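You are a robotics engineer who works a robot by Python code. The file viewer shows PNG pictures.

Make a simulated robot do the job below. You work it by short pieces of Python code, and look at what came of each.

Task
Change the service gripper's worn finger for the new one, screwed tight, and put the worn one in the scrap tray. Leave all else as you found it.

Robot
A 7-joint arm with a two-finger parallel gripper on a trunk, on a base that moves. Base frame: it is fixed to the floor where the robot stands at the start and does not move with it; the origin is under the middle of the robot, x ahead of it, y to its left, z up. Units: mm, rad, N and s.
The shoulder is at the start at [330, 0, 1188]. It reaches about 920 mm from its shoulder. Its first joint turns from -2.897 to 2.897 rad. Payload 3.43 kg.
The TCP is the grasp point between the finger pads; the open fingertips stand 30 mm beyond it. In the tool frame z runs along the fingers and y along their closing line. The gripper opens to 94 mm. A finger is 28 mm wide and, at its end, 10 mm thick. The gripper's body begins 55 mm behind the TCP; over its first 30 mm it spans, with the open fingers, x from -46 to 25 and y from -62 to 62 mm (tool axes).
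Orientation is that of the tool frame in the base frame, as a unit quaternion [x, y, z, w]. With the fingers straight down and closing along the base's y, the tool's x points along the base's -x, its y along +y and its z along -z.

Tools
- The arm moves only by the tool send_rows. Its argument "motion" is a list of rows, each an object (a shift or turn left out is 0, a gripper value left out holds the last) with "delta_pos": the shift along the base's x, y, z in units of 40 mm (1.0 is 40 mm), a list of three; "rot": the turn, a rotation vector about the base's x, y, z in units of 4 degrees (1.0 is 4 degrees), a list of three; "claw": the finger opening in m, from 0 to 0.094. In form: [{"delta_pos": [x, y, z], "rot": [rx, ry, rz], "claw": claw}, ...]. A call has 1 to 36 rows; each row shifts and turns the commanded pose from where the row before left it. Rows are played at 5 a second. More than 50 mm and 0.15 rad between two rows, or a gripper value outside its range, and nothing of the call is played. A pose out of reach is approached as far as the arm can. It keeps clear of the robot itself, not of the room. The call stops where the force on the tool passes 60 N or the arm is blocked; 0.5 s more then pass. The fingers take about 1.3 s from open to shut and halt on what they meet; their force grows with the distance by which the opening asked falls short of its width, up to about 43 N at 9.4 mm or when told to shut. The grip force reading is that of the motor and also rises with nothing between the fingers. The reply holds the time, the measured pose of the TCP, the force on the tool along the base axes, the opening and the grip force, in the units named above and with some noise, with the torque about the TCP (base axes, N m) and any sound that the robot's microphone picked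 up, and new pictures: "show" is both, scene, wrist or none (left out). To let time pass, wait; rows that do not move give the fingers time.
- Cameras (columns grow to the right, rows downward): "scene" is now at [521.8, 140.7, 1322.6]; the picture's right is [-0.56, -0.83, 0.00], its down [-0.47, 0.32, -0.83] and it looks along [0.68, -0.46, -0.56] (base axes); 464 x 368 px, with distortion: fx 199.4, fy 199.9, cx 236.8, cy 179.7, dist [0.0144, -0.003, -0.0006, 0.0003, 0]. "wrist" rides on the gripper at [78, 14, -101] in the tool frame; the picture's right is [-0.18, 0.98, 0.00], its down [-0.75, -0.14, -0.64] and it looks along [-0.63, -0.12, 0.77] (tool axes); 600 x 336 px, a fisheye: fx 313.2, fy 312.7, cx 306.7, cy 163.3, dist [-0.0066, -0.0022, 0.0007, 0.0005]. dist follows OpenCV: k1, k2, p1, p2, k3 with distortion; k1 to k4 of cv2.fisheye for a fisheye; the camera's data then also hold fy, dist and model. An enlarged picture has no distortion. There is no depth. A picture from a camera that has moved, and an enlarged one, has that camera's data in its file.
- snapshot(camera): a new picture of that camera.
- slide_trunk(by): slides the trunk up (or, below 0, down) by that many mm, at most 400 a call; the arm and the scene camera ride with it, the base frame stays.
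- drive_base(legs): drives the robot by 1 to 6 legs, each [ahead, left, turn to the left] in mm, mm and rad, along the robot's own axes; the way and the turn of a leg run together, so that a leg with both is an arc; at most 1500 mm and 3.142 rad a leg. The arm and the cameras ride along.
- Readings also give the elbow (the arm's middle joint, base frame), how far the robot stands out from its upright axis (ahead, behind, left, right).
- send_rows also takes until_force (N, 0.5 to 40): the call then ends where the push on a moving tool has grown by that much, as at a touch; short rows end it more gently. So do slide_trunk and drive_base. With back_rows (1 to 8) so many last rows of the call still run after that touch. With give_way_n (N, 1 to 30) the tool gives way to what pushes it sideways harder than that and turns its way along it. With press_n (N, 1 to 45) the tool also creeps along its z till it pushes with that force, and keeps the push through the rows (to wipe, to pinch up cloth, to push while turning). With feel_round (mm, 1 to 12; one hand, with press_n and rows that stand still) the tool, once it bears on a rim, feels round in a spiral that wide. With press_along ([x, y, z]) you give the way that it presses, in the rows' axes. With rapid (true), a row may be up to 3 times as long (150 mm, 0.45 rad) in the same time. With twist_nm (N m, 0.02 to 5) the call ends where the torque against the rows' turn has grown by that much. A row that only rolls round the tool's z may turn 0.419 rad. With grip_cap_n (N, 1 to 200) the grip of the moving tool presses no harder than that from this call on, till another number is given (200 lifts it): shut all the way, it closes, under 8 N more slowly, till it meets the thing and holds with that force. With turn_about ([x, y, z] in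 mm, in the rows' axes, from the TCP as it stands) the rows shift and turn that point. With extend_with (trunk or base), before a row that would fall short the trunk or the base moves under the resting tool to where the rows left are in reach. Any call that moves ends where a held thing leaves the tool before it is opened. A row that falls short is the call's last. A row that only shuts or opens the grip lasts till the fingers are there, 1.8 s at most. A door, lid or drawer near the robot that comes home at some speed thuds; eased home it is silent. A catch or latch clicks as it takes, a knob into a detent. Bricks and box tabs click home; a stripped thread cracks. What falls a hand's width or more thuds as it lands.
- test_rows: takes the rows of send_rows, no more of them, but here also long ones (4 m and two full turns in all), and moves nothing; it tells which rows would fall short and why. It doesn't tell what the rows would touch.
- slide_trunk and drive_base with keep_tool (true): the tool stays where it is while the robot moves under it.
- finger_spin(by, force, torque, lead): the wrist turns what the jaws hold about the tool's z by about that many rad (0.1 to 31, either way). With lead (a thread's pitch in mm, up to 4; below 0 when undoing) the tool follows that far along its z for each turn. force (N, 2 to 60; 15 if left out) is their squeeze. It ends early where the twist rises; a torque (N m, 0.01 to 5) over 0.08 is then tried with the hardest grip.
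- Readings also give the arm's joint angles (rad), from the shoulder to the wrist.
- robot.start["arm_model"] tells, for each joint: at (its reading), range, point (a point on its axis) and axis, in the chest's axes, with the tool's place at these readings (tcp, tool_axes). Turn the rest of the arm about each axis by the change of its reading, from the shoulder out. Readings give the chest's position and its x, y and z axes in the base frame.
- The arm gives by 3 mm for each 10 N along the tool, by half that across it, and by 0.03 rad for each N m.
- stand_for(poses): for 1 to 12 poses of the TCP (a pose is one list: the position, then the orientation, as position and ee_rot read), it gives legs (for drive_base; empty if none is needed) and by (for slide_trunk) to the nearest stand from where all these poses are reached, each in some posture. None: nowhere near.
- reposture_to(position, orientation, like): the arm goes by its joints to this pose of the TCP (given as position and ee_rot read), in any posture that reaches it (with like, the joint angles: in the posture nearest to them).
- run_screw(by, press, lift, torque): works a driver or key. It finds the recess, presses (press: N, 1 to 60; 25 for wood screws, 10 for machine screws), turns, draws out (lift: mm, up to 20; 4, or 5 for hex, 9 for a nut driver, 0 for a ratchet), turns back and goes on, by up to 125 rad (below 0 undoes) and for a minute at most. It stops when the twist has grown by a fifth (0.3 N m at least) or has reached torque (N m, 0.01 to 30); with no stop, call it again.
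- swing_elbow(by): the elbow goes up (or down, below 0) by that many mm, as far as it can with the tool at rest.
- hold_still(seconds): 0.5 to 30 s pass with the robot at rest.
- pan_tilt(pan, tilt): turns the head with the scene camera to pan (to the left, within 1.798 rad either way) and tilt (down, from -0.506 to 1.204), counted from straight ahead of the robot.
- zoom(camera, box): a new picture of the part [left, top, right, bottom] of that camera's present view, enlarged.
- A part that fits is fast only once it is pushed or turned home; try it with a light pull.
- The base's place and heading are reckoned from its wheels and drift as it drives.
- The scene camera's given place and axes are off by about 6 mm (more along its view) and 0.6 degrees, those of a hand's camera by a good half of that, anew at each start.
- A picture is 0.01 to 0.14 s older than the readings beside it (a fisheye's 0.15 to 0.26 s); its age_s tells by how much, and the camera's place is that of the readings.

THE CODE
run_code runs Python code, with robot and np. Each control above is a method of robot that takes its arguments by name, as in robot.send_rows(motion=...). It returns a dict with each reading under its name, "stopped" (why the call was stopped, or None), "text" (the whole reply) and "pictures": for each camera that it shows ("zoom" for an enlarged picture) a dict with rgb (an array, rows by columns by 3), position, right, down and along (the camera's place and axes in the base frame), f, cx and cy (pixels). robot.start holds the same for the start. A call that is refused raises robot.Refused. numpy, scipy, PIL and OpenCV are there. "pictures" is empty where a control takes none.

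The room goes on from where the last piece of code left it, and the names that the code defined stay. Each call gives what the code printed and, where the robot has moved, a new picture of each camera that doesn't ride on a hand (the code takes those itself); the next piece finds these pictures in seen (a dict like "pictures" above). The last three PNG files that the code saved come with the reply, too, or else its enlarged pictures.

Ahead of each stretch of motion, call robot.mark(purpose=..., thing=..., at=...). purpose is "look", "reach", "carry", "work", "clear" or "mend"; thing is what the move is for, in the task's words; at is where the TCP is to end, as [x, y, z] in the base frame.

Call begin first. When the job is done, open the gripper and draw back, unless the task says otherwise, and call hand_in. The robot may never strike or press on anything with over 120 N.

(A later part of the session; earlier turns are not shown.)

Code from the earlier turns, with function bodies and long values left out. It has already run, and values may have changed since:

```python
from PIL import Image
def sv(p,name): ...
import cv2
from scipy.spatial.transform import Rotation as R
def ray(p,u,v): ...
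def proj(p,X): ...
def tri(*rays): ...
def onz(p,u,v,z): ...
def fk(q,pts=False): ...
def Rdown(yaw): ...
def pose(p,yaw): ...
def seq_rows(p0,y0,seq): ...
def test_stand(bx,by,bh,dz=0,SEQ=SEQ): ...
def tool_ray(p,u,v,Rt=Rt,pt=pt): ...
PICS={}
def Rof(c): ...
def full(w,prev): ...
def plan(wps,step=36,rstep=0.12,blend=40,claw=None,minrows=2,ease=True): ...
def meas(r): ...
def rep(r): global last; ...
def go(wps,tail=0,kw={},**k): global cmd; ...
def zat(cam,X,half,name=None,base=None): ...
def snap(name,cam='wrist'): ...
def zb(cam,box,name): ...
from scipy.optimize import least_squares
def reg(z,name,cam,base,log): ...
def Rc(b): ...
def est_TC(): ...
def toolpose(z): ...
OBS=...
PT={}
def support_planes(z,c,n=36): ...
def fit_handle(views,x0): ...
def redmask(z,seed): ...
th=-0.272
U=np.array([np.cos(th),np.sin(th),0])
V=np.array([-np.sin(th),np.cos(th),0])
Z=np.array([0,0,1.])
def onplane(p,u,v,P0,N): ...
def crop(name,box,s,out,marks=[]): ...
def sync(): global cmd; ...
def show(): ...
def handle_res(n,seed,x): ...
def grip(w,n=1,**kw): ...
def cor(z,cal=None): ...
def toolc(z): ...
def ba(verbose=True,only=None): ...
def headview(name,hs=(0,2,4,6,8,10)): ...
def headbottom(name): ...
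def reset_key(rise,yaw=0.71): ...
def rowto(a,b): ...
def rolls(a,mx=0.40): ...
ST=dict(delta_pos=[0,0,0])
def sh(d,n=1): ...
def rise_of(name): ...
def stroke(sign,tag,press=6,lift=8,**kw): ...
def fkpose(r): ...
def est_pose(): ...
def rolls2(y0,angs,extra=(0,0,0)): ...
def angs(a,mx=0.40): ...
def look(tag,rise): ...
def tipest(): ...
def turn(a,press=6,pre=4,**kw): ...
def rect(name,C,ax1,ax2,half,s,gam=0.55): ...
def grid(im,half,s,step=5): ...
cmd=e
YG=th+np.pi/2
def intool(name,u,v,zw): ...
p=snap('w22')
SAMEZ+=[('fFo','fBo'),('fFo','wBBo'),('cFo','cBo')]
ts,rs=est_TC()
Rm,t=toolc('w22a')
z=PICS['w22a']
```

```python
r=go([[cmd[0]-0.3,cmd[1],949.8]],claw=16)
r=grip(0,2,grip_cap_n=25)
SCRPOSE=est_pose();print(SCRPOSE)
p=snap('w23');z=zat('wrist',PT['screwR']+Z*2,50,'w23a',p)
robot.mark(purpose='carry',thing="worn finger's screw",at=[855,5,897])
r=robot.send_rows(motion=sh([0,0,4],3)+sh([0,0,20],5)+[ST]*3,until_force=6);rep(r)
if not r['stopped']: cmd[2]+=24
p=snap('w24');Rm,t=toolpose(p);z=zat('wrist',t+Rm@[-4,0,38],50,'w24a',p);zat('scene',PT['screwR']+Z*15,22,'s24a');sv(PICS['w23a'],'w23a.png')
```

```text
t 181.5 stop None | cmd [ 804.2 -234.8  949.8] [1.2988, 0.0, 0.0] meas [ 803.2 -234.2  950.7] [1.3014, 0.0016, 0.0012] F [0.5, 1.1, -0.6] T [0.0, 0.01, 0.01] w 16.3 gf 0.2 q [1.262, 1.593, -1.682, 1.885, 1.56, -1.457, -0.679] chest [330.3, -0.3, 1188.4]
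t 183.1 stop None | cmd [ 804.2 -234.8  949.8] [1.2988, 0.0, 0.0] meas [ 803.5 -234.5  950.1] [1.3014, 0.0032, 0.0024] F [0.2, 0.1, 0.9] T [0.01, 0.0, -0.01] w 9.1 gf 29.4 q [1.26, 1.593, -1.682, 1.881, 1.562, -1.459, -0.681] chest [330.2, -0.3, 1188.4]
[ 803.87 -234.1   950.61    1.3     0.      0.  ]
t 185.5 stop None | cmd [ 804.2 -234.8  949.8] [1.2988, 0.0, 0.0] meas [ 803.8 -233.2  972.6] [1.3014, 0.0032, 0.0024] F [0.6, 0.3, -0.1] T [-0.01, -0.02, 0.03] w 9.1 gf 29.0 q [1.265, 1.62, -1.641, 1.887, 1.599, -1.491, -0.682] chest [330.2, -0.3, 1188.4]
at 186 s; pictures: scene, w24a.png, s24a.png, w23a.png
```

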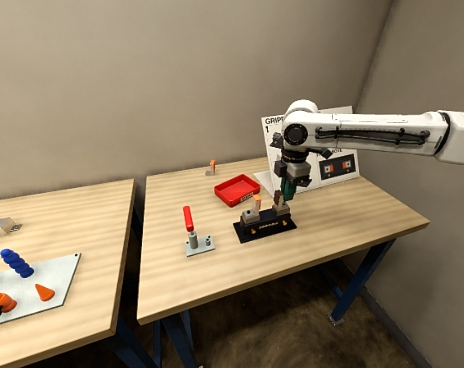

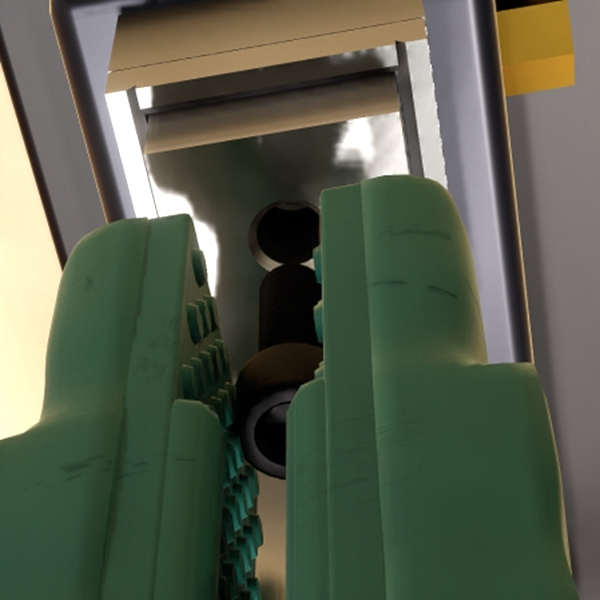

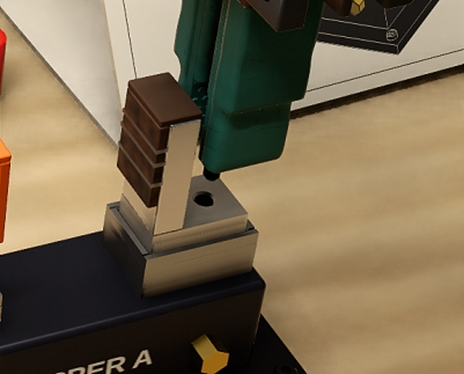

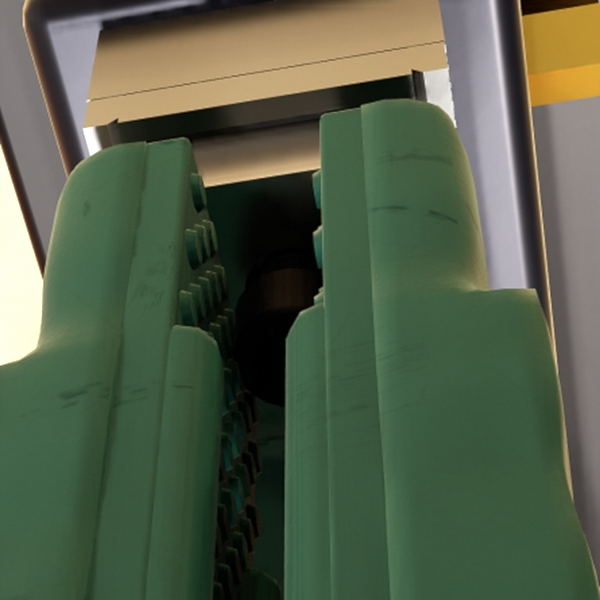

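```python
Rm,t=toolpose(PICS['w24'])
z=zat('scene',t+Rm@[0,0,-70],32,'s24b')
im=cv2.resize(np.asarray(z['rgb']).astype(np.uint8),None,fx=2,fy=2,interpolation=cv2.INTER_CUBIC)
Image.fromarray(im).save('a.png')
for zz,col in ((-55,(0,255,255)),(-85,(255,0,255))):
    uv=proj(cor(z),[t+Rm@[x,y,zz] for x,y in ((-46,-62),(-46,62),(25,62),(25,-62))])*2
    cv2.polylines(im,[uv.round().astype(np.int32)],True,col,1)
Image.fromarray(im).save('s24b.png')
zb('scene',[165,195,225,255],'s24c')
```

```text
at 186 s; pictures: a.png, s24b.png, s24c.png
```

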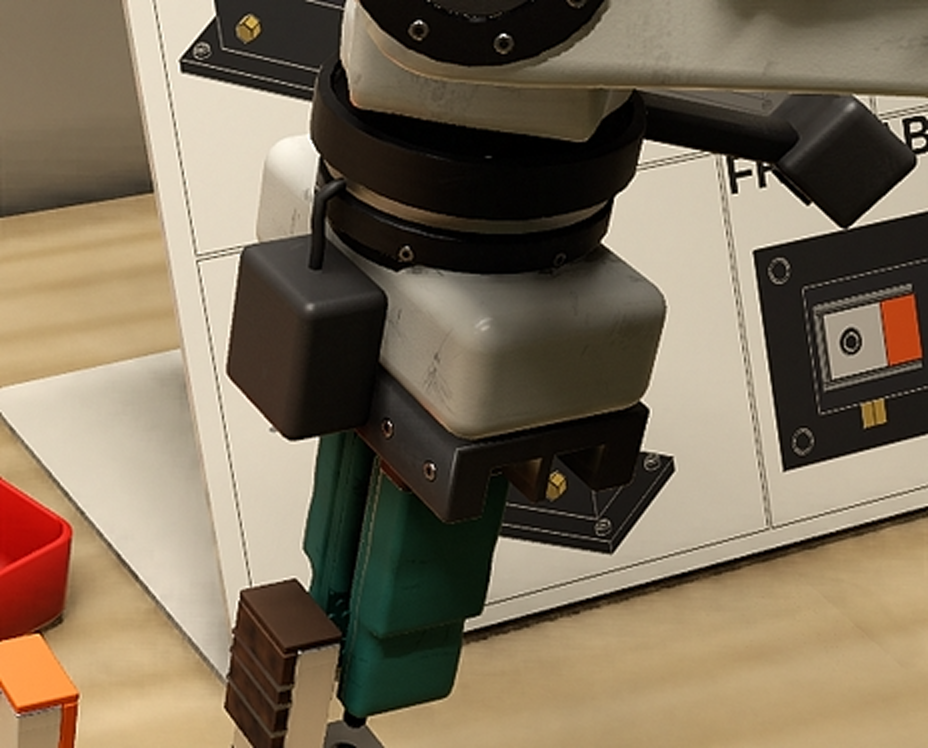

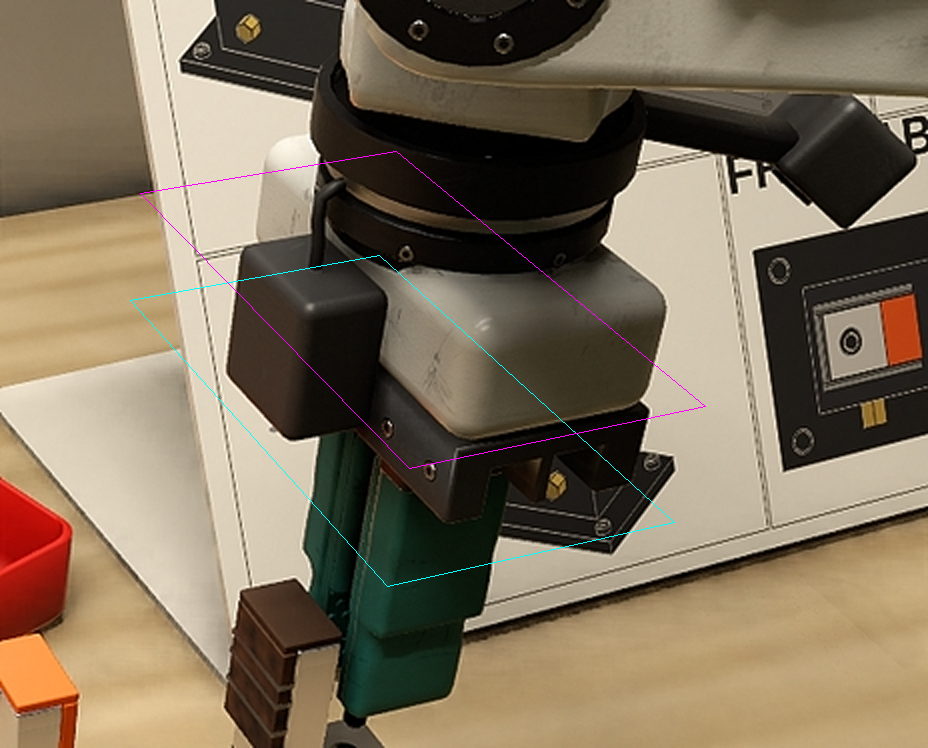

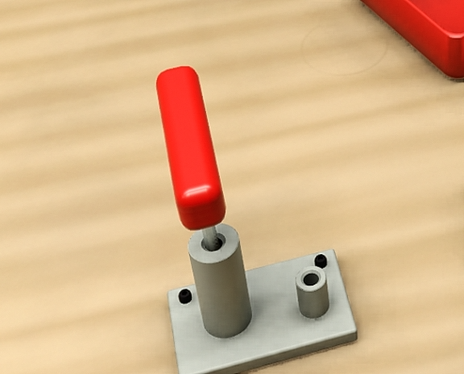

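```python
zc=cor('s24b')
def onToolPlane(zc,u,v,ax,val):
    o,d=ray(zc,u,v);o=Rm.T@(o-t);d=Rm.T@d;return o+d*(val-o[ax])/d[ax]
print('box',onToolPlane(zc,292/2,441/2,0,-45.5),onToolPlane(zc,226/2,372/2,0,-45.5))
print('rail',onToolPlane(zc,447/2,524/2,2,-55),onToolPlane(zc,632/2,482/2,2,-55),onToolPlane(zc,458/2,447/2,0,-24))
print('white',onToolPlane(zc,666/2,305/2,1,54))
print('cam',onToolPlane(zc,845/2,228/2,1,25),onToolPlane(zc,778/2,160/2,1,27),onToolPlane(zc,916/2,165/2,1,22))
def fit_handle2(views,x0):
    pl=sum([support_planes(PICS[n],redmask(PICS[n],s)) for n,s in views],[])
    N=np.array([p[0] for p in pl]);Dd=np.array([p[1] for p in pl])
    def res(x):
        Rm=(R.from_rotvec([x[4],x[5],0])*R.from_euler('z',x[3])).as_matrix();lean=(x[:2]-PT['tube'][:2])/90
        return np.r_[N@x[:3]+np.abs(N@Rm)@(np.array([79.8,17.9,22.3])/2-6.2)+6.2-Dd,(x[2]-960.3)*3,(x[4]+lean[1])*60,(x[5]-lean[0])*60]
    s=least_squares(res,x0,loss='soft_l1',f_scale=0.3);print(np.round(s.x,3).tolist(),np.abs(s.fun).mean());return s.x
h2=fit_handle2([('s24c',(190,140))],[873,45,960,th,0,0]);print((h2[:3]-PT['park'])@U,(h2[:3]-PT['park'])@V)
h1=fit_handle2([('s1b',(160,100))],[873,45,960,th,0,0])
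print('screw tip in tool',Rm.T@(tri(ray(cor('w24a'),290,289),ray(cor('s24a'),211,175.5))[0]-t))
print('head top',onToolPlane(cor('w24a'),295,431,2,23),onToolPlane(cor('w24a'),290,289,2,45))
```

```text
box [-45.5   18.17 -63.43] [-45.5  -13.13 -62.76]
rail [-22.26  46.88 -55.  ] [ 25.37  46.27 -55.  ] [-24.    47.76 -76.18]
white [  15.7    54.   -106.99]
cam [ 86.94  25.   -97.3 ] [  60.74   27.   -119.79] [ 105.32   22.   -108.73]
[874.564, 46.509, 960.32, -0.272, -0.021, 0.015] 0.09186142951477941
7.368151102448036 41.1068430218277
[870.227, 44.192, 960.289, -0.277, 0.007, -0.028] 0.08228647200201393
screw tip in tool [-3.08 -0.09 44.52]
head top [-4.21 -0.15 23.  ] [-3.68 -0.5  45.  ]
at 186 s; pictures: none, as the robot has not moved
```

```python
STIP=np.array([-3.5,-0.2,44.7]);tl=0.14*U
o=np.r_[0,0,0,YG,tl[0],tl[1]];ax=-Rof(o).apply([0,0,1])
pk=PT['park']-Z*3
A=pk+ax*10-Rof(o).apply(STIP);print(A,ax)
r=go([[cmd[0]-1,cmd[1]-3,1040],[A[0]-5,A[1]-18,1040,YG,tl[0],tl[1]],list(A+ax*40),list(A)],step=32,blend=28,tail=3)
print(est_pose())
p=snap('w25');Rm,t=toolpose(p);z=zat('wrist',t+Rm@[-4,0,42],45,'w25a',p);zat('scene',PT['park']+Z*45,32,'s25a')
print(t+Rm@STIP-PT['park'],proj(cor(z),[t+Rm@STIP,PT['park'],t+Rm@STIP-ax*7]))
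```

```text
[853.25  -1.74 918.52] [-0.04 -0.13  0.99]
t 189.2 stop None | cmd [853.2  -1.7 918.5] [1.2988, 0.1349, -0.0376] meas [853.1  -1.4 919.3] [1.3006, 0.1348, -0.0383] F [0.3, 0.1, 0.0] T [-0.02, -0.02, 0.05] w 9.1 gf 28.7 q [0.881, 1.529, -1.71, 1.929, 1.515, -1.318, -0.251] chest [330.8, -0.0, 1187.1]
[852.83  -0.7  919.45   1.3    0.14  -0.04]
[-0.73  0.36  7.12] [[292.12 311.22]
 [280.37 258.39]
 [292.14 268.88]]
at 189 s; pictures: scene, w25.png, w25a.png, s25a.png
```

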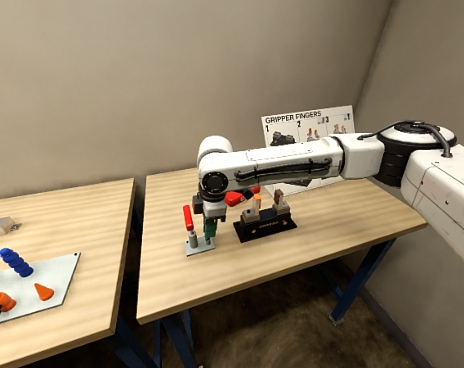

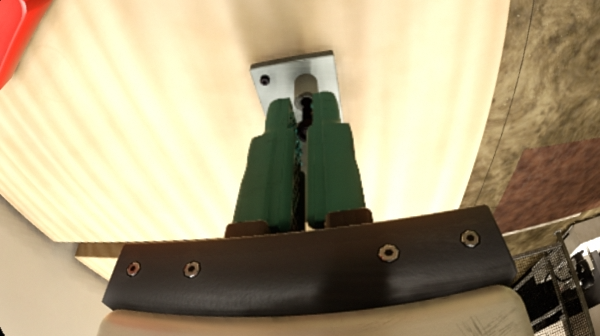

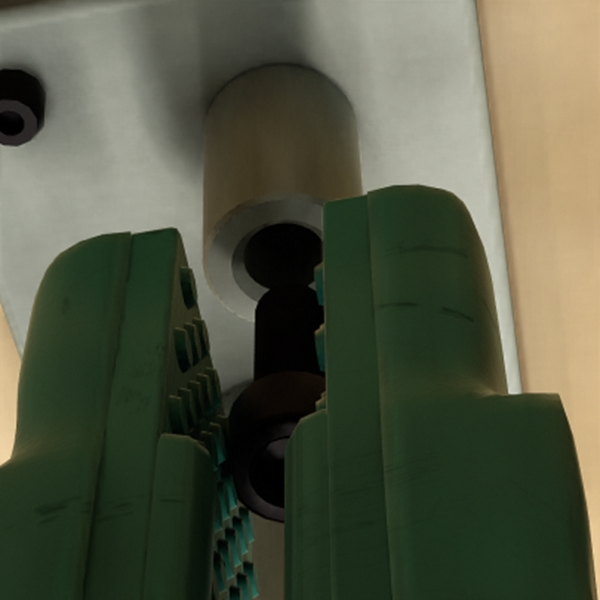

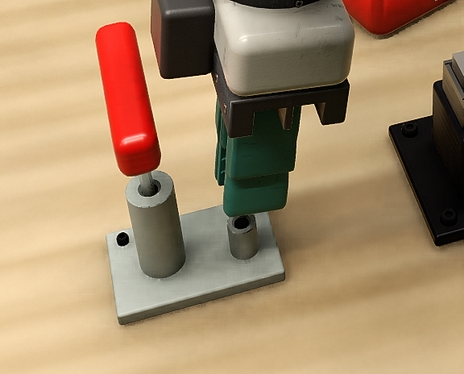

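```python
d1=np.array([0.1,-1.3,0])-ax*3;d2=-ax*10
r=robot.send_rows(motion=sh(d1)+sh(d2,4)+[ST]*2,until_force=4);cmd[:3]+=d1+d2;rep(r);print(est_pose())
p=snap('w26');Rm,t=toolpose(p);z=zat('wrist',t+Rm@[-4,0,42],45,'w26a',p);zat('scene',PT['park']+Z*45,32,'s26a')
```

```text
t 190.8 stop None | cmd [853.8  -1.3 905.6] [1.2988, 0.1349, -0.0376] meas [853.   -2.2 906.1] [1.3006, 0.1348, -0.0383] F [1.2, 0.2, 1.4] T [0.05, 0.03, 0.01] w 9.1 gf 29.2 q [0.88, 1.508, -1.73, 1.92, 1.491, -1.307, -0.255] chest [330.8, -0.0, 1187.1]
[852.83  -1.37 906.63   1.3    0.13  -0.04]
at 191 s; pictures: scene, w26.png, w26a.png, s26a.png
```

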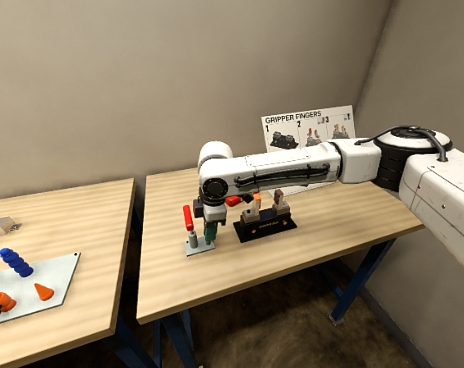

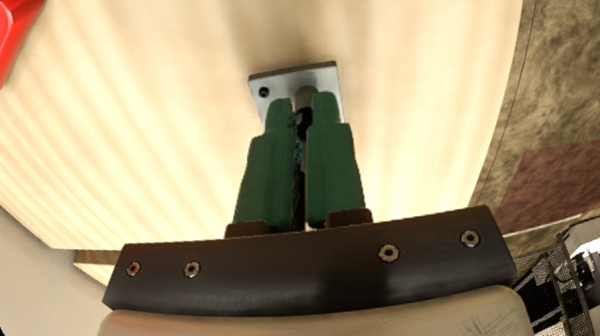

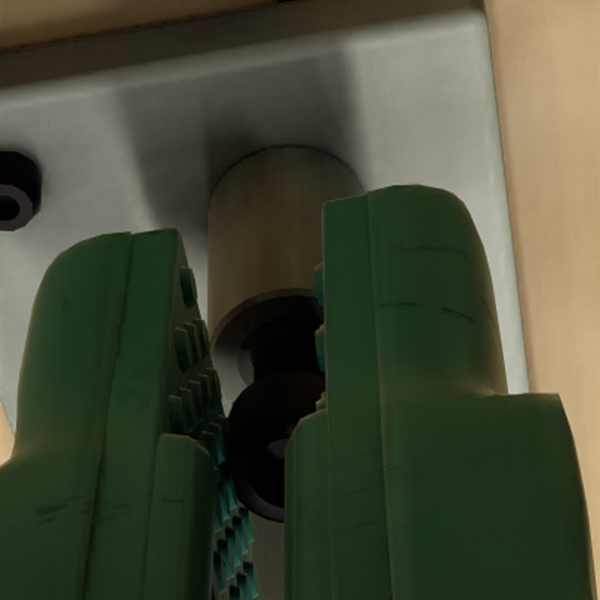

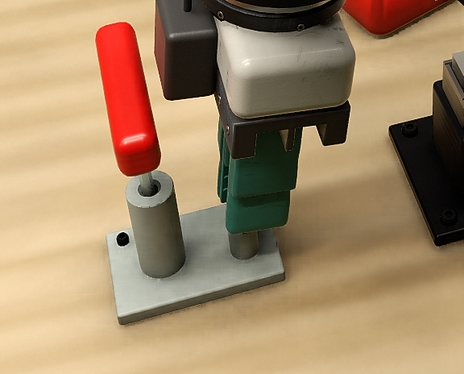

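```python
robot.mark(purpose='clear',thing="worn finger's screw",at=[848,-20,1010])
r=robot.send_rows(motion=[dict(claw=0.020)]+[ST]*2);rep(r);print(r['text'].split('head pan')[1])
p=snap('w27');z=zat('wrist',PT['park'],40,'w27a',p)
```

```text
t 192.0 stop None | cmd [853.8  -1.3 905.6] [1.2988, 0.1349, -0.0376] meas [853.2  -2.2 905.7] [1.3006, 0.1348, -0.0383] F [-0.2, 0.7, 0.1] T [-0.01, 0.03, 0.04] w 19.9 gf 0.0 q [0.88, 1.508, -1.73, 1.918, 1.489, -1.306, -0.257] chest [330.8, -0.0, 1187.1]
, tilt: [-0.599, 0.599]
at 192 s; pictures: scene, w27.png, w27a.png
```

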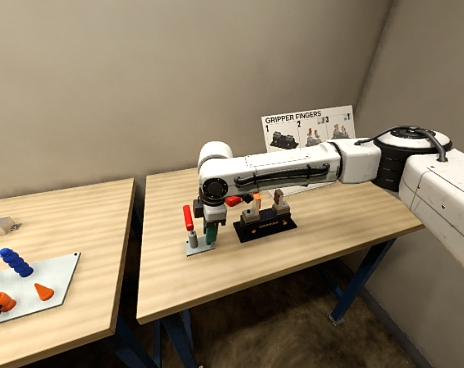

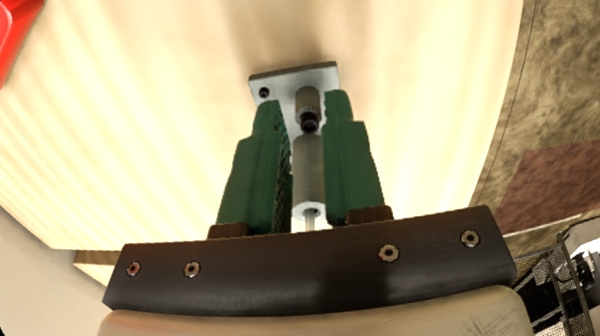

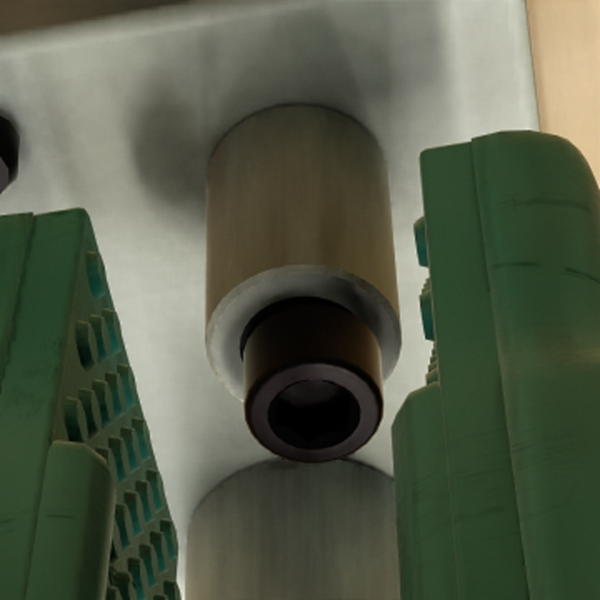

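```python
WG=(PT['wBFo']+PT['wBBo'])/2+6.5*V
robot.mark(purpose='reach',thing='worn finger',at=[float(WG[0]),float(WG[1]),980])
r=go([list(cmd[:3]+ax*60),[845,-30,1035],[WG[0],WG[1],1035,YG,0,0],[WG[0],WG[1],1008]],step=34,blend=26,claw=42,tail=3)
print(est_pose())
p=snap('w28');z=zat('wrist',WG+Z*22,70,'w28a',p);zb('scene',[180,222,220,262],'s28a')
print(proj(cor(z),[PT[k] for k in ('fFo','fBo','wBFo','wBBo','wTFo','wTBi')]))
```

```text
t 195.1 stop None | cmd [ 810.6 -209.  1008. ] [1.2988, 0.0, 0.0] meas [ 810.1 -208.3 1007. ] [1.2998, 0.0004, 0.0028] F [0.2, -0.3, 0.7] T [0.01, 0.02, -0.03] w 41.9 gf 0.1 q [1.227, 1.681, -1.593, 1.906, 1.669, -1.515, -0.625] chest [330.4, -0.8, 1189.0]
[ 809.57 -208.3  1007.84    1.3     0.      0.  ]
[[340.63  46.39]
 [180.71  76.89]
 [366.96 226.21]
 [222.74 250.68]
 [383.96 379.79]
 [222.84 514.68]]
at 195 s; pictures: scene, w28.png, w28a.png, s28a.png
```

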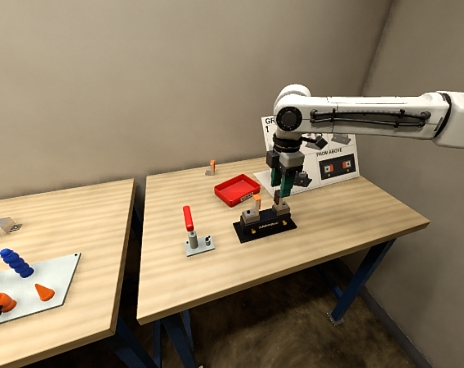

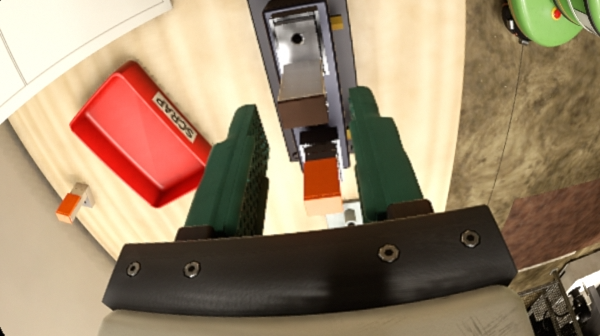

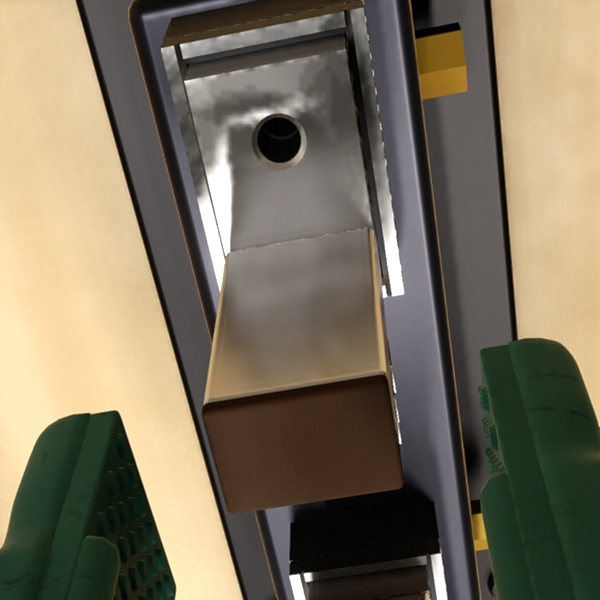

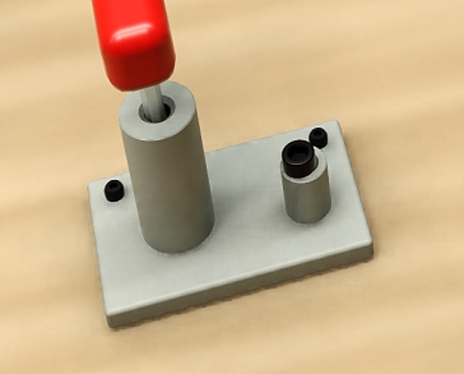

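```python
a1=intool('w28a',203,408,971.2)[1];a2=intool('w28a',388,378,971.2)[1];print(a1,a2,intool('w28a',279,141.5,919))
dy=(a1[1]+a2[1])/2;e=cmd[:3]-U*dy;e[2]=979.5
r=go([list(e)],step=12,claw=34)
r=grip(0,3,grip_cap_n=200)
WORNPOSE=est_pose();print(WORNPOSE)
p=snap('w29');zb('wrist',[255,20,355,120],'w29a');zb('wrist',[255,85,365,195],'w29b');zat('scene',WG+Z*15,22,'s29a')
```

```text
[  8.28 -13.16  36.35] [ 8.12 10.43 36.41] (array([ 804.22, -229.57,  919.  ]), array([22.77, -1.78, 88.58]))
t 196.8 stop None | cmd [ 811.9 -209.4  979.5] [1.2988, 0.0, 0.0] meas [ 811.1 -210.1  980.6] [1.2998, 0.0004, 0.0028] F [0.7, -0.6, 0.0] T [-0.06, -0.02, 0.01] w 32.9 gf 0.0 q [1.222, 1.635, -1.635, 1.901, 1.614, -1.491, -0.625] chest [330.4, -0.8, 1189.0]
t 198.0 stop None | cmd [ 811.9 -209.4  979.5] [1.2988, 0.0, 0.0] meas [ 811.1 -209.3  979.2] [1.2998, 0.0004, 0.0028] F [-0.3, 0.6, 0.3] T [-0.01, 0.01, -0.02] w 23.4 gf 43.0 q [1.222, 1.637, -1.634, 1.901, 1.616, -1.492, -0.627] chest [330.4, -0.8, 1189.0]
[ 811.24 -209.97  979.63    1.3     0.      0.  ]
at 198 s; pictures: scene, w29a.png, w29b.png, s29a.png
```

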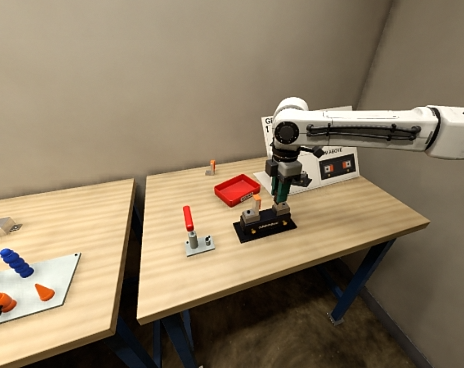

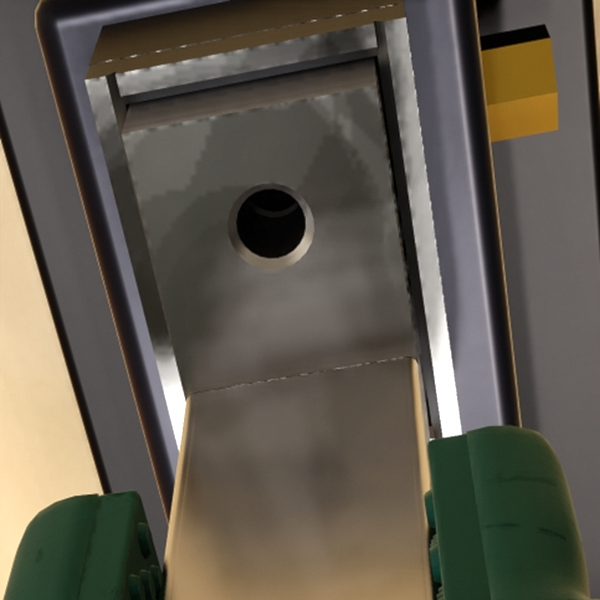

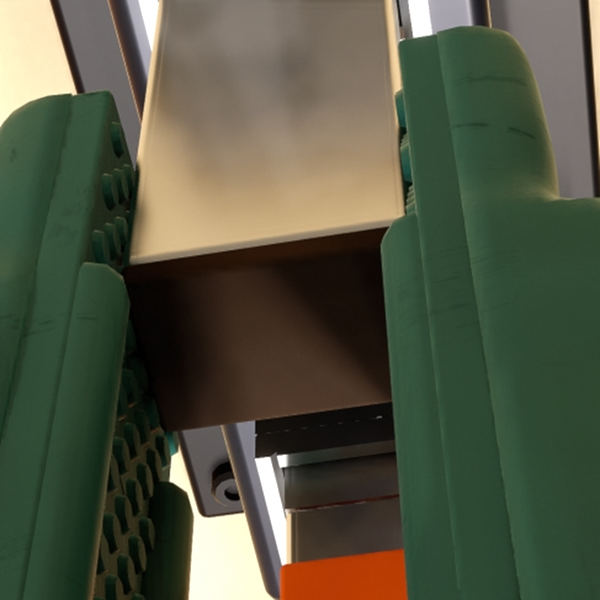

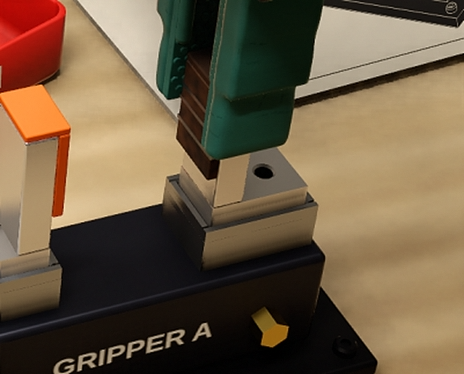

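```python
zb('scene',[205,160,275,215],'s29b')
print('card TL',tri(ray(cor('S0'),261,117),ray(cor('w5'),64,302)),'BL',tri(ray(cor('S0'),273,198),ray(cor('w5'),214,55)))
print('card TR',onz(cor('S0'),351,106,1030))
for u,v in [(275,150),(85,288),(405,515)]: print('tray rim',onz(cor('w21c'),u,v,868))
OBS['nTo']=[('w21b',299,423),('Znew',209,135)];OBS['nTi']=[('w21b',281,375),('Znew',255,136)];OBS['nTi2']=[('w21b',148,368),('Znew',265,102)]
OBS['nFo']=[('w21b',479,300),('Znew',146,262)];OBS['nFi']=[('w21b',433,202),('Znew',254,265)];OBS['nBi']=[('w21b',465,164),('Znew',256,293.5)]
SAMEZ+=[('nTo','nTi'),('nTi','nTi2'),('nFo','nFi')]
for n in ('nTo','nTi','nTi2','nFo','nFi','nBi'): print(n,tri(*[ray(cor(a),u,v) for a,u,v in OBS[n]]))
```

```text
card TL (array([1044.54, -323.36, 1103.75]), array([2.26, 2.26])) BL (array([ 902.19, -291.97,  841.81]), array([4.97, 4.97]))
card TR [ 1092.18 -1011.56  1030.  ]
tray rim [ 969.21 -273.95  868.  ]
tray rim [1074.09 -265.67  868.  ]
tray rim [1064.03 -117.97  868.  ]
nTo (array([1177.01, -172.77,  904.91]), array([0.03, 0.03]))
nTi (array([1166.75, -184.99,  904.4 ]), array([0.88, 0.88]))
nTi2 (array([1186.  , -199.43,  905.08]), array([0.01, 0.01]))
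nFo (array([1193.78, -152.14,  852.07]), array([0.02, 0.02]))
nFi (array([1169.78, -182.23,  852.59]), array([0.09, 0.09]))
nBi (array([1169.71, -182.11,  840.54]), array([0.19, 0.19]))
at 198 s; pictures: s29b.png
```

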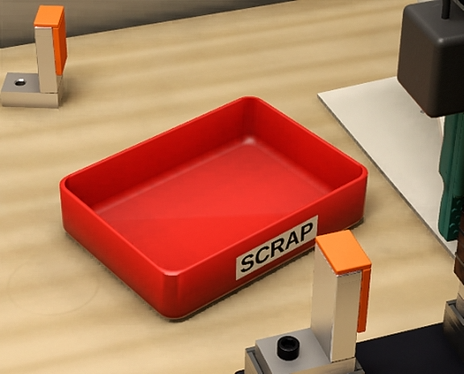

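```python
for zz in (0,150,300): print(zz,onz(cor('w22'),511,18,zz),onz(cor('w22'),522,50,zz),onz(cor('w7'),400,141,zz))
zb('wrist',[440,0,600,160],'w29c')
nd=np.array([1193.78-1169.78,-152.14+182.23,0]);nd/=np.linalg.norm(nd);YN=np.arctan2(nd[1],nd[0])-np.pi;nl=np.cross(nd,Z)
NG=np.array([1169.78,-182.23,0])+nl*11.8+nd*5.5;print(nd,YN,NG)
m=est_pose()
for bx in (175,190,205):
    s=[([815,-205,1040],0.2),([1012-bx,-180,1000],-1.0),([1012-bx,-180,915],-1.2),([1012-bx,-180,975],-1.2),([NG[0]-bx,NG[1],975],YN),([NG[0]-bx,NG[1],910],YN),([NG[0]-bx,NG[1],1000],YN),([940-bx,-180,1060],0)]
    print(bx,robot.test_rows(motion=seq_rows(m[:3],m[3],s))['text'])
```

```text
0 [149.75 182.7    0.  ] [117.27 333.49   0.  ] [ -28.3  -234.05    0.  ]
150 [238.   112.89 150.  ] [210.15 242.18 150.  ] [  90.67 -238.83  150.  ]
300 [326.25  43.09 300.  ] [303.03 150.86 300.  ] [ 209.64 -243.61  300.  ]
[0.62 0.78 0.  ] -2.2440765275132835 [1182.43 -185.29    0.  ]
175 every row is in reach
190 every row is in reach
205 every row is in reach
at 198 s; pictures: scene, w29c.png
```

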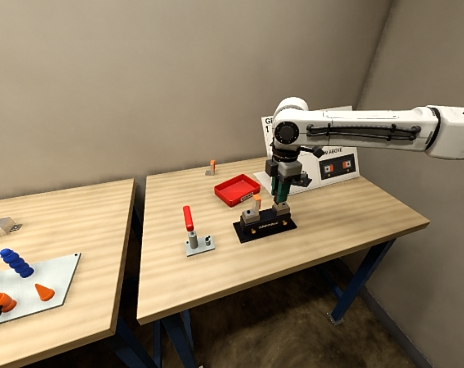

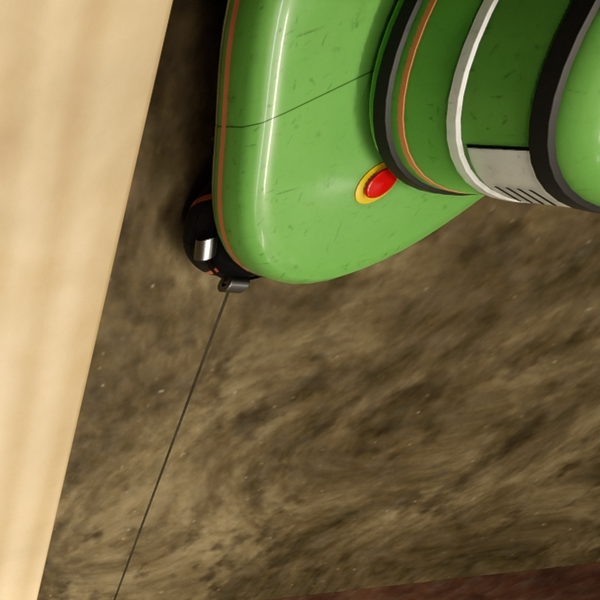

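```python
robot.mark(purpose='carry',thing='worn finger',at=[1014,-200,915])
r=robot.send_rows(motion=sh([0,0,12],3),until_force=8);rep(r);assert not r['stopped']
cmd[2]+=12
r=go([[cmd[0],cmd[1],1020,YG],[822,-203,1050,-0.4]],step=30,rstep=0.14,blend=15,tail=2)
p=snap('w30');PC=(PT['cFo']+PT['cBo'])/2+22.5*V
zat('wrist',PC,42,'w30a',p);zat('scene',PC,20,'s30a')
```

```text
t 199.0 stop None | cmd [ 811.9 -209.4  979.5] [1.2988, 0.0, 0.0] meas [ 809.6 -210.6  992.4] [1.2998, 0.0004, 0.0028] F [-0.5, 0.9, -0.9] T [0.02, 0.03, 0.02] w 23.4 gf 42.6 q [1.225, 1.663, -1.623, 1.902, 1.646, -1.492, -0.628] chest [329.6, -0.3, 1187.8]
t 202.5 stop None | cmd [ 822. -203. 1050.] [-0.4, 0.0, 0.0] meas [ 821.  -202.5 1051.6] [-0.3944, 0.0004, 0.002] F [-0.3, 0.7, -0.8] T [0.01, 0.02, -0.02] w 23.4 gf 42.9 q [1.19, 1.819, -1.6, 1.854, 1.803, -1.475, 1.044] chest [329.6, -0.3, 1188.3]
at 203 s; pictures: scene, w30.png, w30a.png, s30a.png
```

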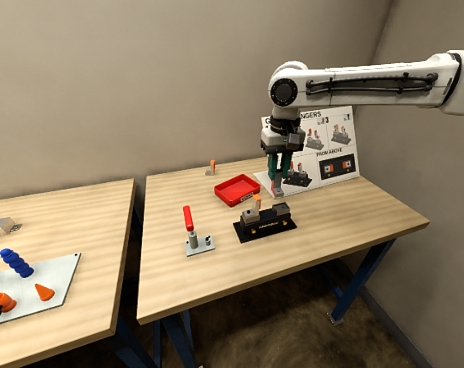

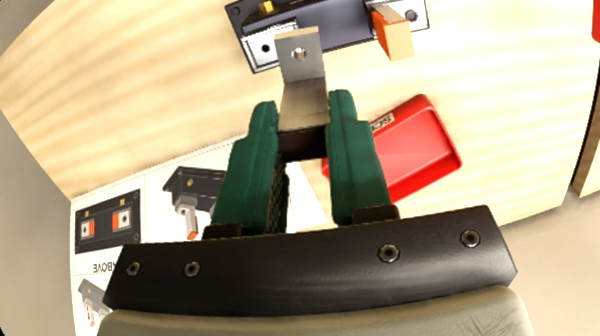

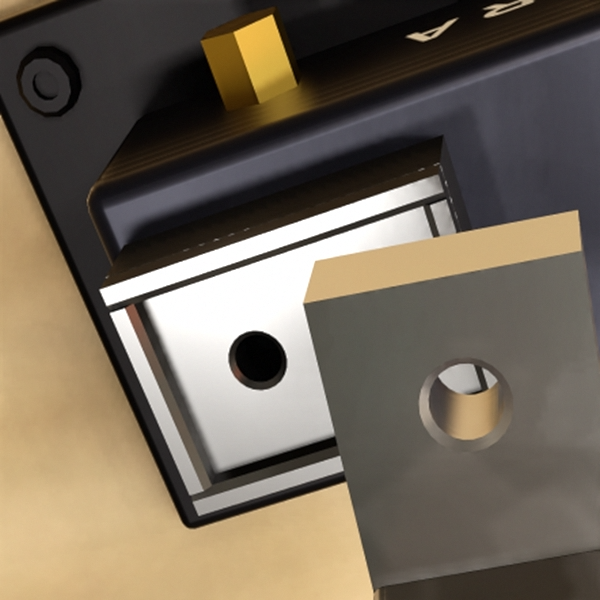

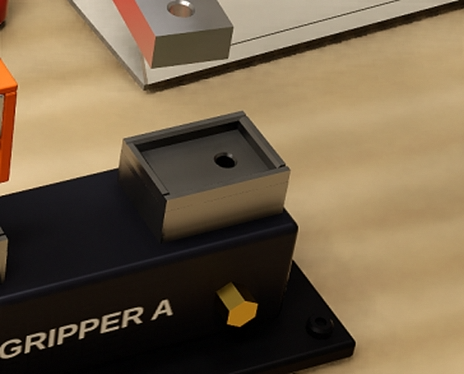

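```python
OBS['thole']=[('w30a',257.5,360),('s30a',225,160)];OBS['cFo']+=[('w30a',100,290),('s30a',291,168)];OBS['cBo']+=[('w30a',197,518),('s30a',243,110)]
OBS['cFi']=[('w30a',440,174),('s30a',165,200)];OBS['pFR'].append(('w30a',45,84));SAMEZ.append(('cFo','cFi'))
zb('wrist',[255,10,355,110],'w30b')
pre=est_pose();print(pre)
r=robot.drive_base(legs=[[190,0,0]]);rep(r);print(r['text'])
post=est_pose();print(post)
p=snap('w31');zb('scene',[150,150,330,330],'s31a')
```

```text
[ 821.46 -202.49 1050.92   -0.4     0.      0.  ]
t 204.7 stop None | cmd [ 822. -203. 1050.] [-0.4, 0.0, 0.0] meas [1011.1 -203.2 1050.3] [-0.3944, 0.0004, 0.002] F [-0.6, -0.6, -0.7] T [-0.01, -0.01, -0.01] w 23.4 gf 43.2 q [1.19, 1.819, -1.6, 1.854, 1.803, -1.473, 1.042] chest [521.5, -0.6, 1187.9]
clock: 204.7
position: [1011.1, -203.2, 1050.3]
ee_rot: [0.196, 0.981, 0.0, -0.001]
ft_force: [-0.6, -0.6, -0.7]
ft_torque: [-0.01, -0.01, -0.01]
width: 23.4
gripper_force: 43.2
joint angles: [1.19, 1.819, -1.6, 1.854, 1.803, -1.473, 1.042]
elbow: [690.6, -319.5, 1278.7]
trunk travel left (down, up): [-384.0, 226.0]
robot x, y, heading: [192.5, -0.9, -0.0]
stands out: [871.0, 450.0, 290.0, 400.0]
chest position: [521.5, -0.6, 1187.9]
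chest axes: [[1.0, -0.0019, 0.0], [0.0019, 1.0, 0.0001], [0.0, -0.0001, 1.0]]
head pan, tilt: [-0.599, 0.599]
[1011.73 -203.26 1050.04   -0.4     0.      0.  ]
at 205 s; pictures: scene, w30b.png, w31.png, s31a.png
```

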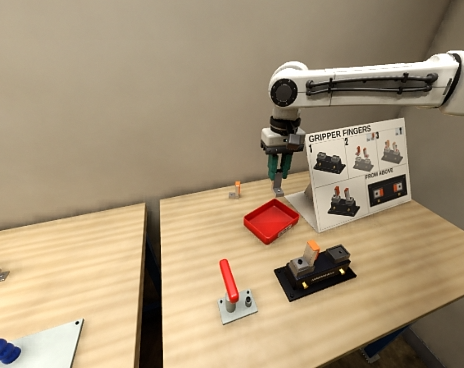

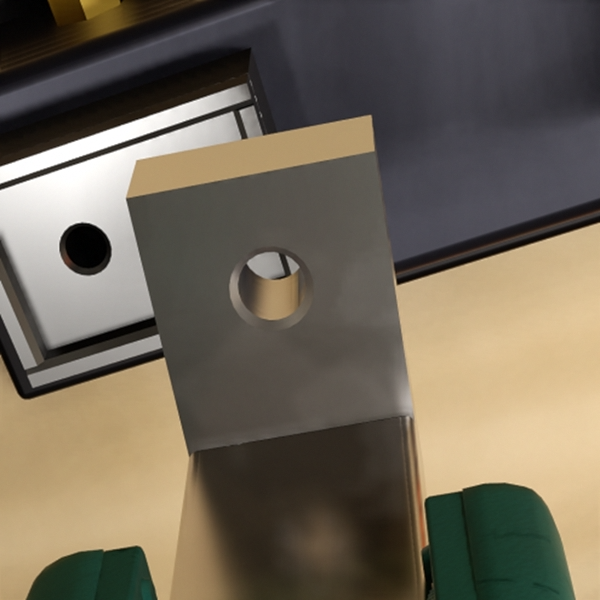

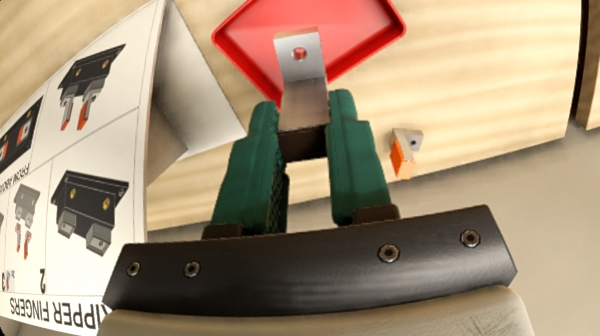

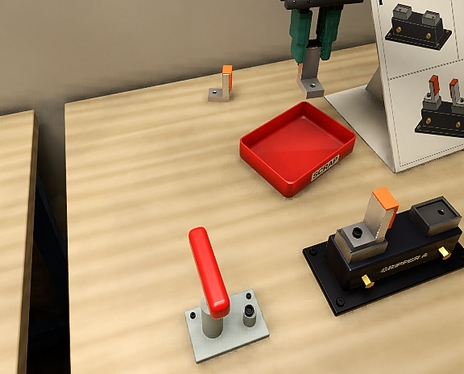

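```python
print(proj(cor('s31a'),[PT['screwL'],PT['pFL'],PT['sscrL'],[1169.7,-182.1,840.5]]))
for u,v in [(239,139),(303,101),(355,134),(290,185)]: print(onz(cor('s31a'),u,v,868))
print('card TL',tri(ray(cor('S0'),261,117),ray(cor('w31'),146,330)))
zb('wrist',[375,122,437,184],'w31a')
cmd[0]+=190.3;cmd[1]-=0.5
r=go([[1020,-192,990,-0.9],[1022,-192,925,-1.3]],step=26,rstep=0.13,tail=1)
r=robot.send_rows(motion=sh([0,0,-16],8),until_force=3);rep(r);m=est_pose();print(m)
p=snap('w32');zat('scene',[1020,-190,870],35,'s32a')
```

```text
[[355.54 230.11]
 [338.23 299.72]
 [191.1  313.24]
 [227.97 102.04]]
[1062.15 -128.18  868.  ]
[1073.11 -270.87  868.  ]
[ 969.21 -282.94  868.  ]
[ 952.87 -134.69  868.  ]
card TL (array([1021.77, -304.17, 1110.5 ]), array([4.72, 4.72]))
t 207.2 stop None | cmd [1022. -192.  925.] [-1.3, 0.0, 0.0] meas [1021.9 -191.8  923.7] [-1.2914, -0.0004, 0.0028] F [0.1, -0.4, -1.0] T [-0.01, 0.01, 0.01] w 23.4 gf 42.7 q [1.117, 1.686, -1.836, 1.841, 1.616, -1.288, 1.991] chest [521.4, -0.6, 1187.7]
t 209.0 stop stopped in row 6: the force on the tool changed by as much as was asked; the commanded pose now lies on the row's line, as far along as the tool got | cmd [1022. -192.  925.] [-1.3, 0.0, 0.0] meas [1022.1 -193.   918.9] [-1.2898, -0.0004, 0.0028] F [0.3, -0.4, -0.2] T [0.02, 0.02, 0.02] w 23.4 gf 43.0 q [1.115, 1.674, -1.843, 1.836, 1.604, -1.285, 1.991] chest [521.5, -0.6, 1187.7]
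[1022.41 -192.04  918.52   -1.29    0.      0.  ]
at 209 s; pictures: scene, w31a.png, w32.png, s32a.png
```

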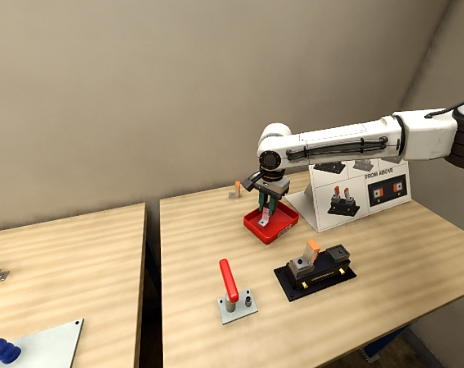

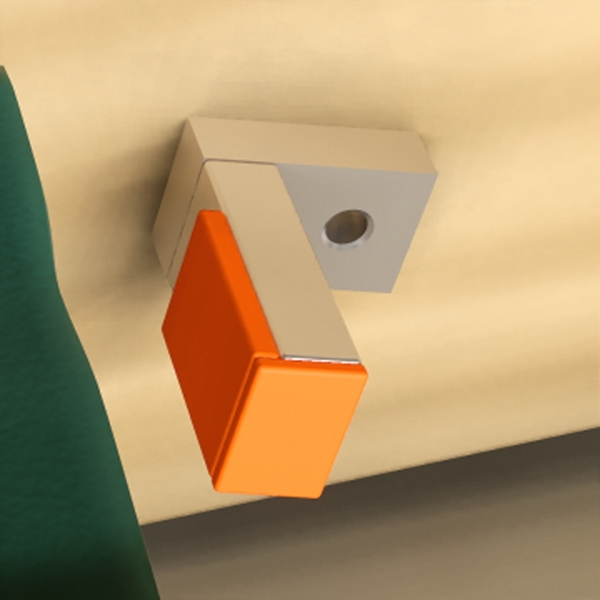

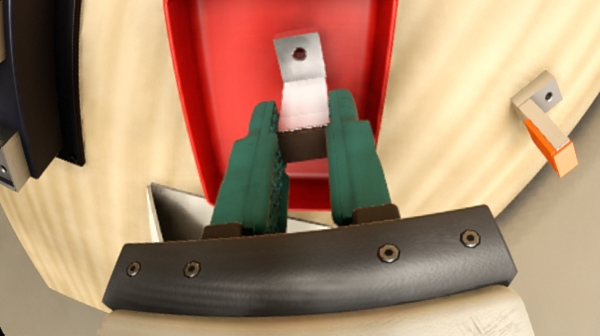

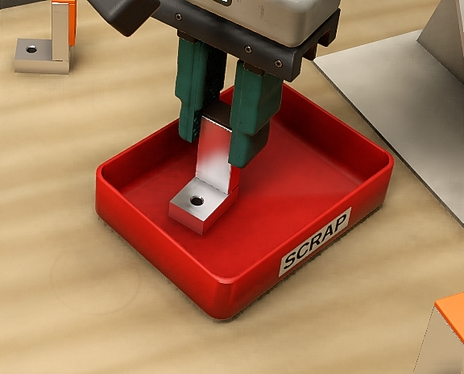

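```python
cmd[2]=918.5
robot.mark(purpose='clear',thing='worn finger',at=[1022,-192,960])
r=grip(44,2)
p=snap('w33');zb('wrist',[492,65,600,180],'w33a');zat('scene',[1182,-175,870],16,'s33a')
```

```text
t 209.9 stop None | cmd [1022.  -192.   918.5] [-1.3, 0.0, 0.0] meas [1022.3 -193.1  918.5] [-1.2898, -0.0004, 0.0028] F [0.6, -0.1, 0.2] T [-0.02, 0.0, 0.01] w 44.4 gf 0.1 q [1.115, 1.672, -1.843, 1.834, 1.604, -1.285, 1.991] chest [521.4, -0.6, 1187.8]
at 210 s; pictures: scene, w33.png, w33a.png, s33a.png
```

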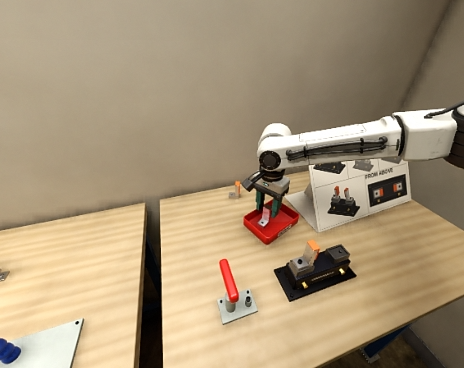

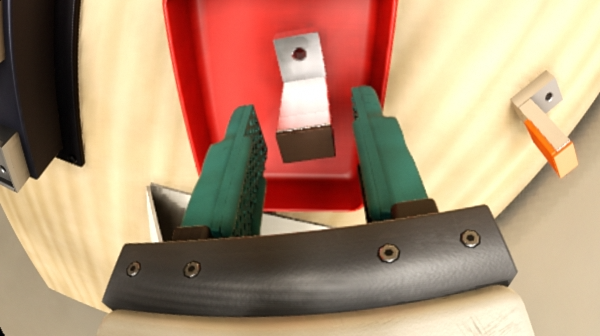

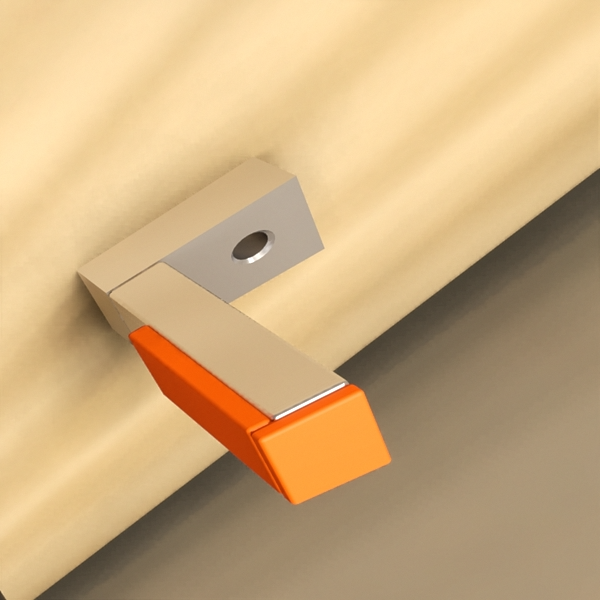

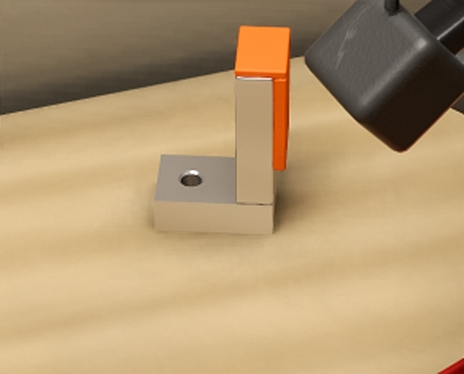

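```python
def T3(*o): return tri(*[ray(cor(a),u,v) for a,u,v in o])
nFo=T3(('w31a',438,174),('w33a',297,177),('s33a',153,202));nFo2=T3(('w31a',390,293),('w33a',324,248),('s33a',161,155));nFi=T3(('w31a',205,159),('w33a',108,294),('s33a',273,204));nH=T3(('w31a',347,230),('w33a',253,247),('s33a',190,178));nT=T3(('w31a',367,373),('w33a',364,391),('s33a',234,71))
for x in (nFo,nFo2,nFi,nH,nT): print(x)
nd=nFo[0]-nFi[0];nd[2]=0;nd/=np.linalg.norm(nd);YN=np.arctan2(nd[1],nd[0])-np.pi
print('worn hole in tool',intool('w29a',271,227,919))
NG=nH[0]-nd*21.5;print(YN,NG)
robot.mark(purpose='reach',thing='new finger',at=[float(NG[0]),float(NG[1]),float(nH[0][2]+60.5)])
r=go([[cmd[0],cmd[1],968,cmd[3]],[NG[0],NG[1],968,YN],[NG[0],NG[1],nH[0][2]+89]],step=26,rstep=0.13,blend=20,tail=3)
print(est_pose(),r['elbow'])
p=snap('w34');zat('wrist',NG+Z*22,70,'w34a',p)
```

```text
(array([1194.59, -154.29,  850.06]), array([0.31, 0.41, 0.67]))
(array([1213.24, -169.08,  850.32]), array([0.48, 0.21, 0.64]))
(array([1170.26, -184.29,  851.48]), array([0.26, 0.23, 0.49]))
(array([1197.33, -170.41,  850.16]), array([0.16, 0.09, 0.21]))
(array([1177.8 , -174.9 ,  903.71]), array([0.16, 0.41, 0.38]))
worn hole in tool (array([ 804.95, -232.1 ,  919.  ]), array([22.72,  0.25, 59.63]))
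-2.2523651525027883 [1183.78 -187.11  850.16]
t 213.0 stop None | cmd [1183.8 -187.1  939.2] [-2.2524, 0.0, 0.0] meas [1184.  -189.1  938.4] [-2.2509, 0.0017, -0.0036] F [-0.2, -0.1, -0.8] T [-0.03, 0.0, 0.02] w 44.4 gf 0.0 q [0.625, 1.595, -1.787, 0.941, 1.721, -1.41, 2.55] chest [521.5, -0.6, 1188.0]
[1184.32 -188.78  937.4    -2.25    0.     -0.  ] [842.7, -184.8, 1189.9]
at 213 s; pictures: scene, w34.png, w34a.png
```

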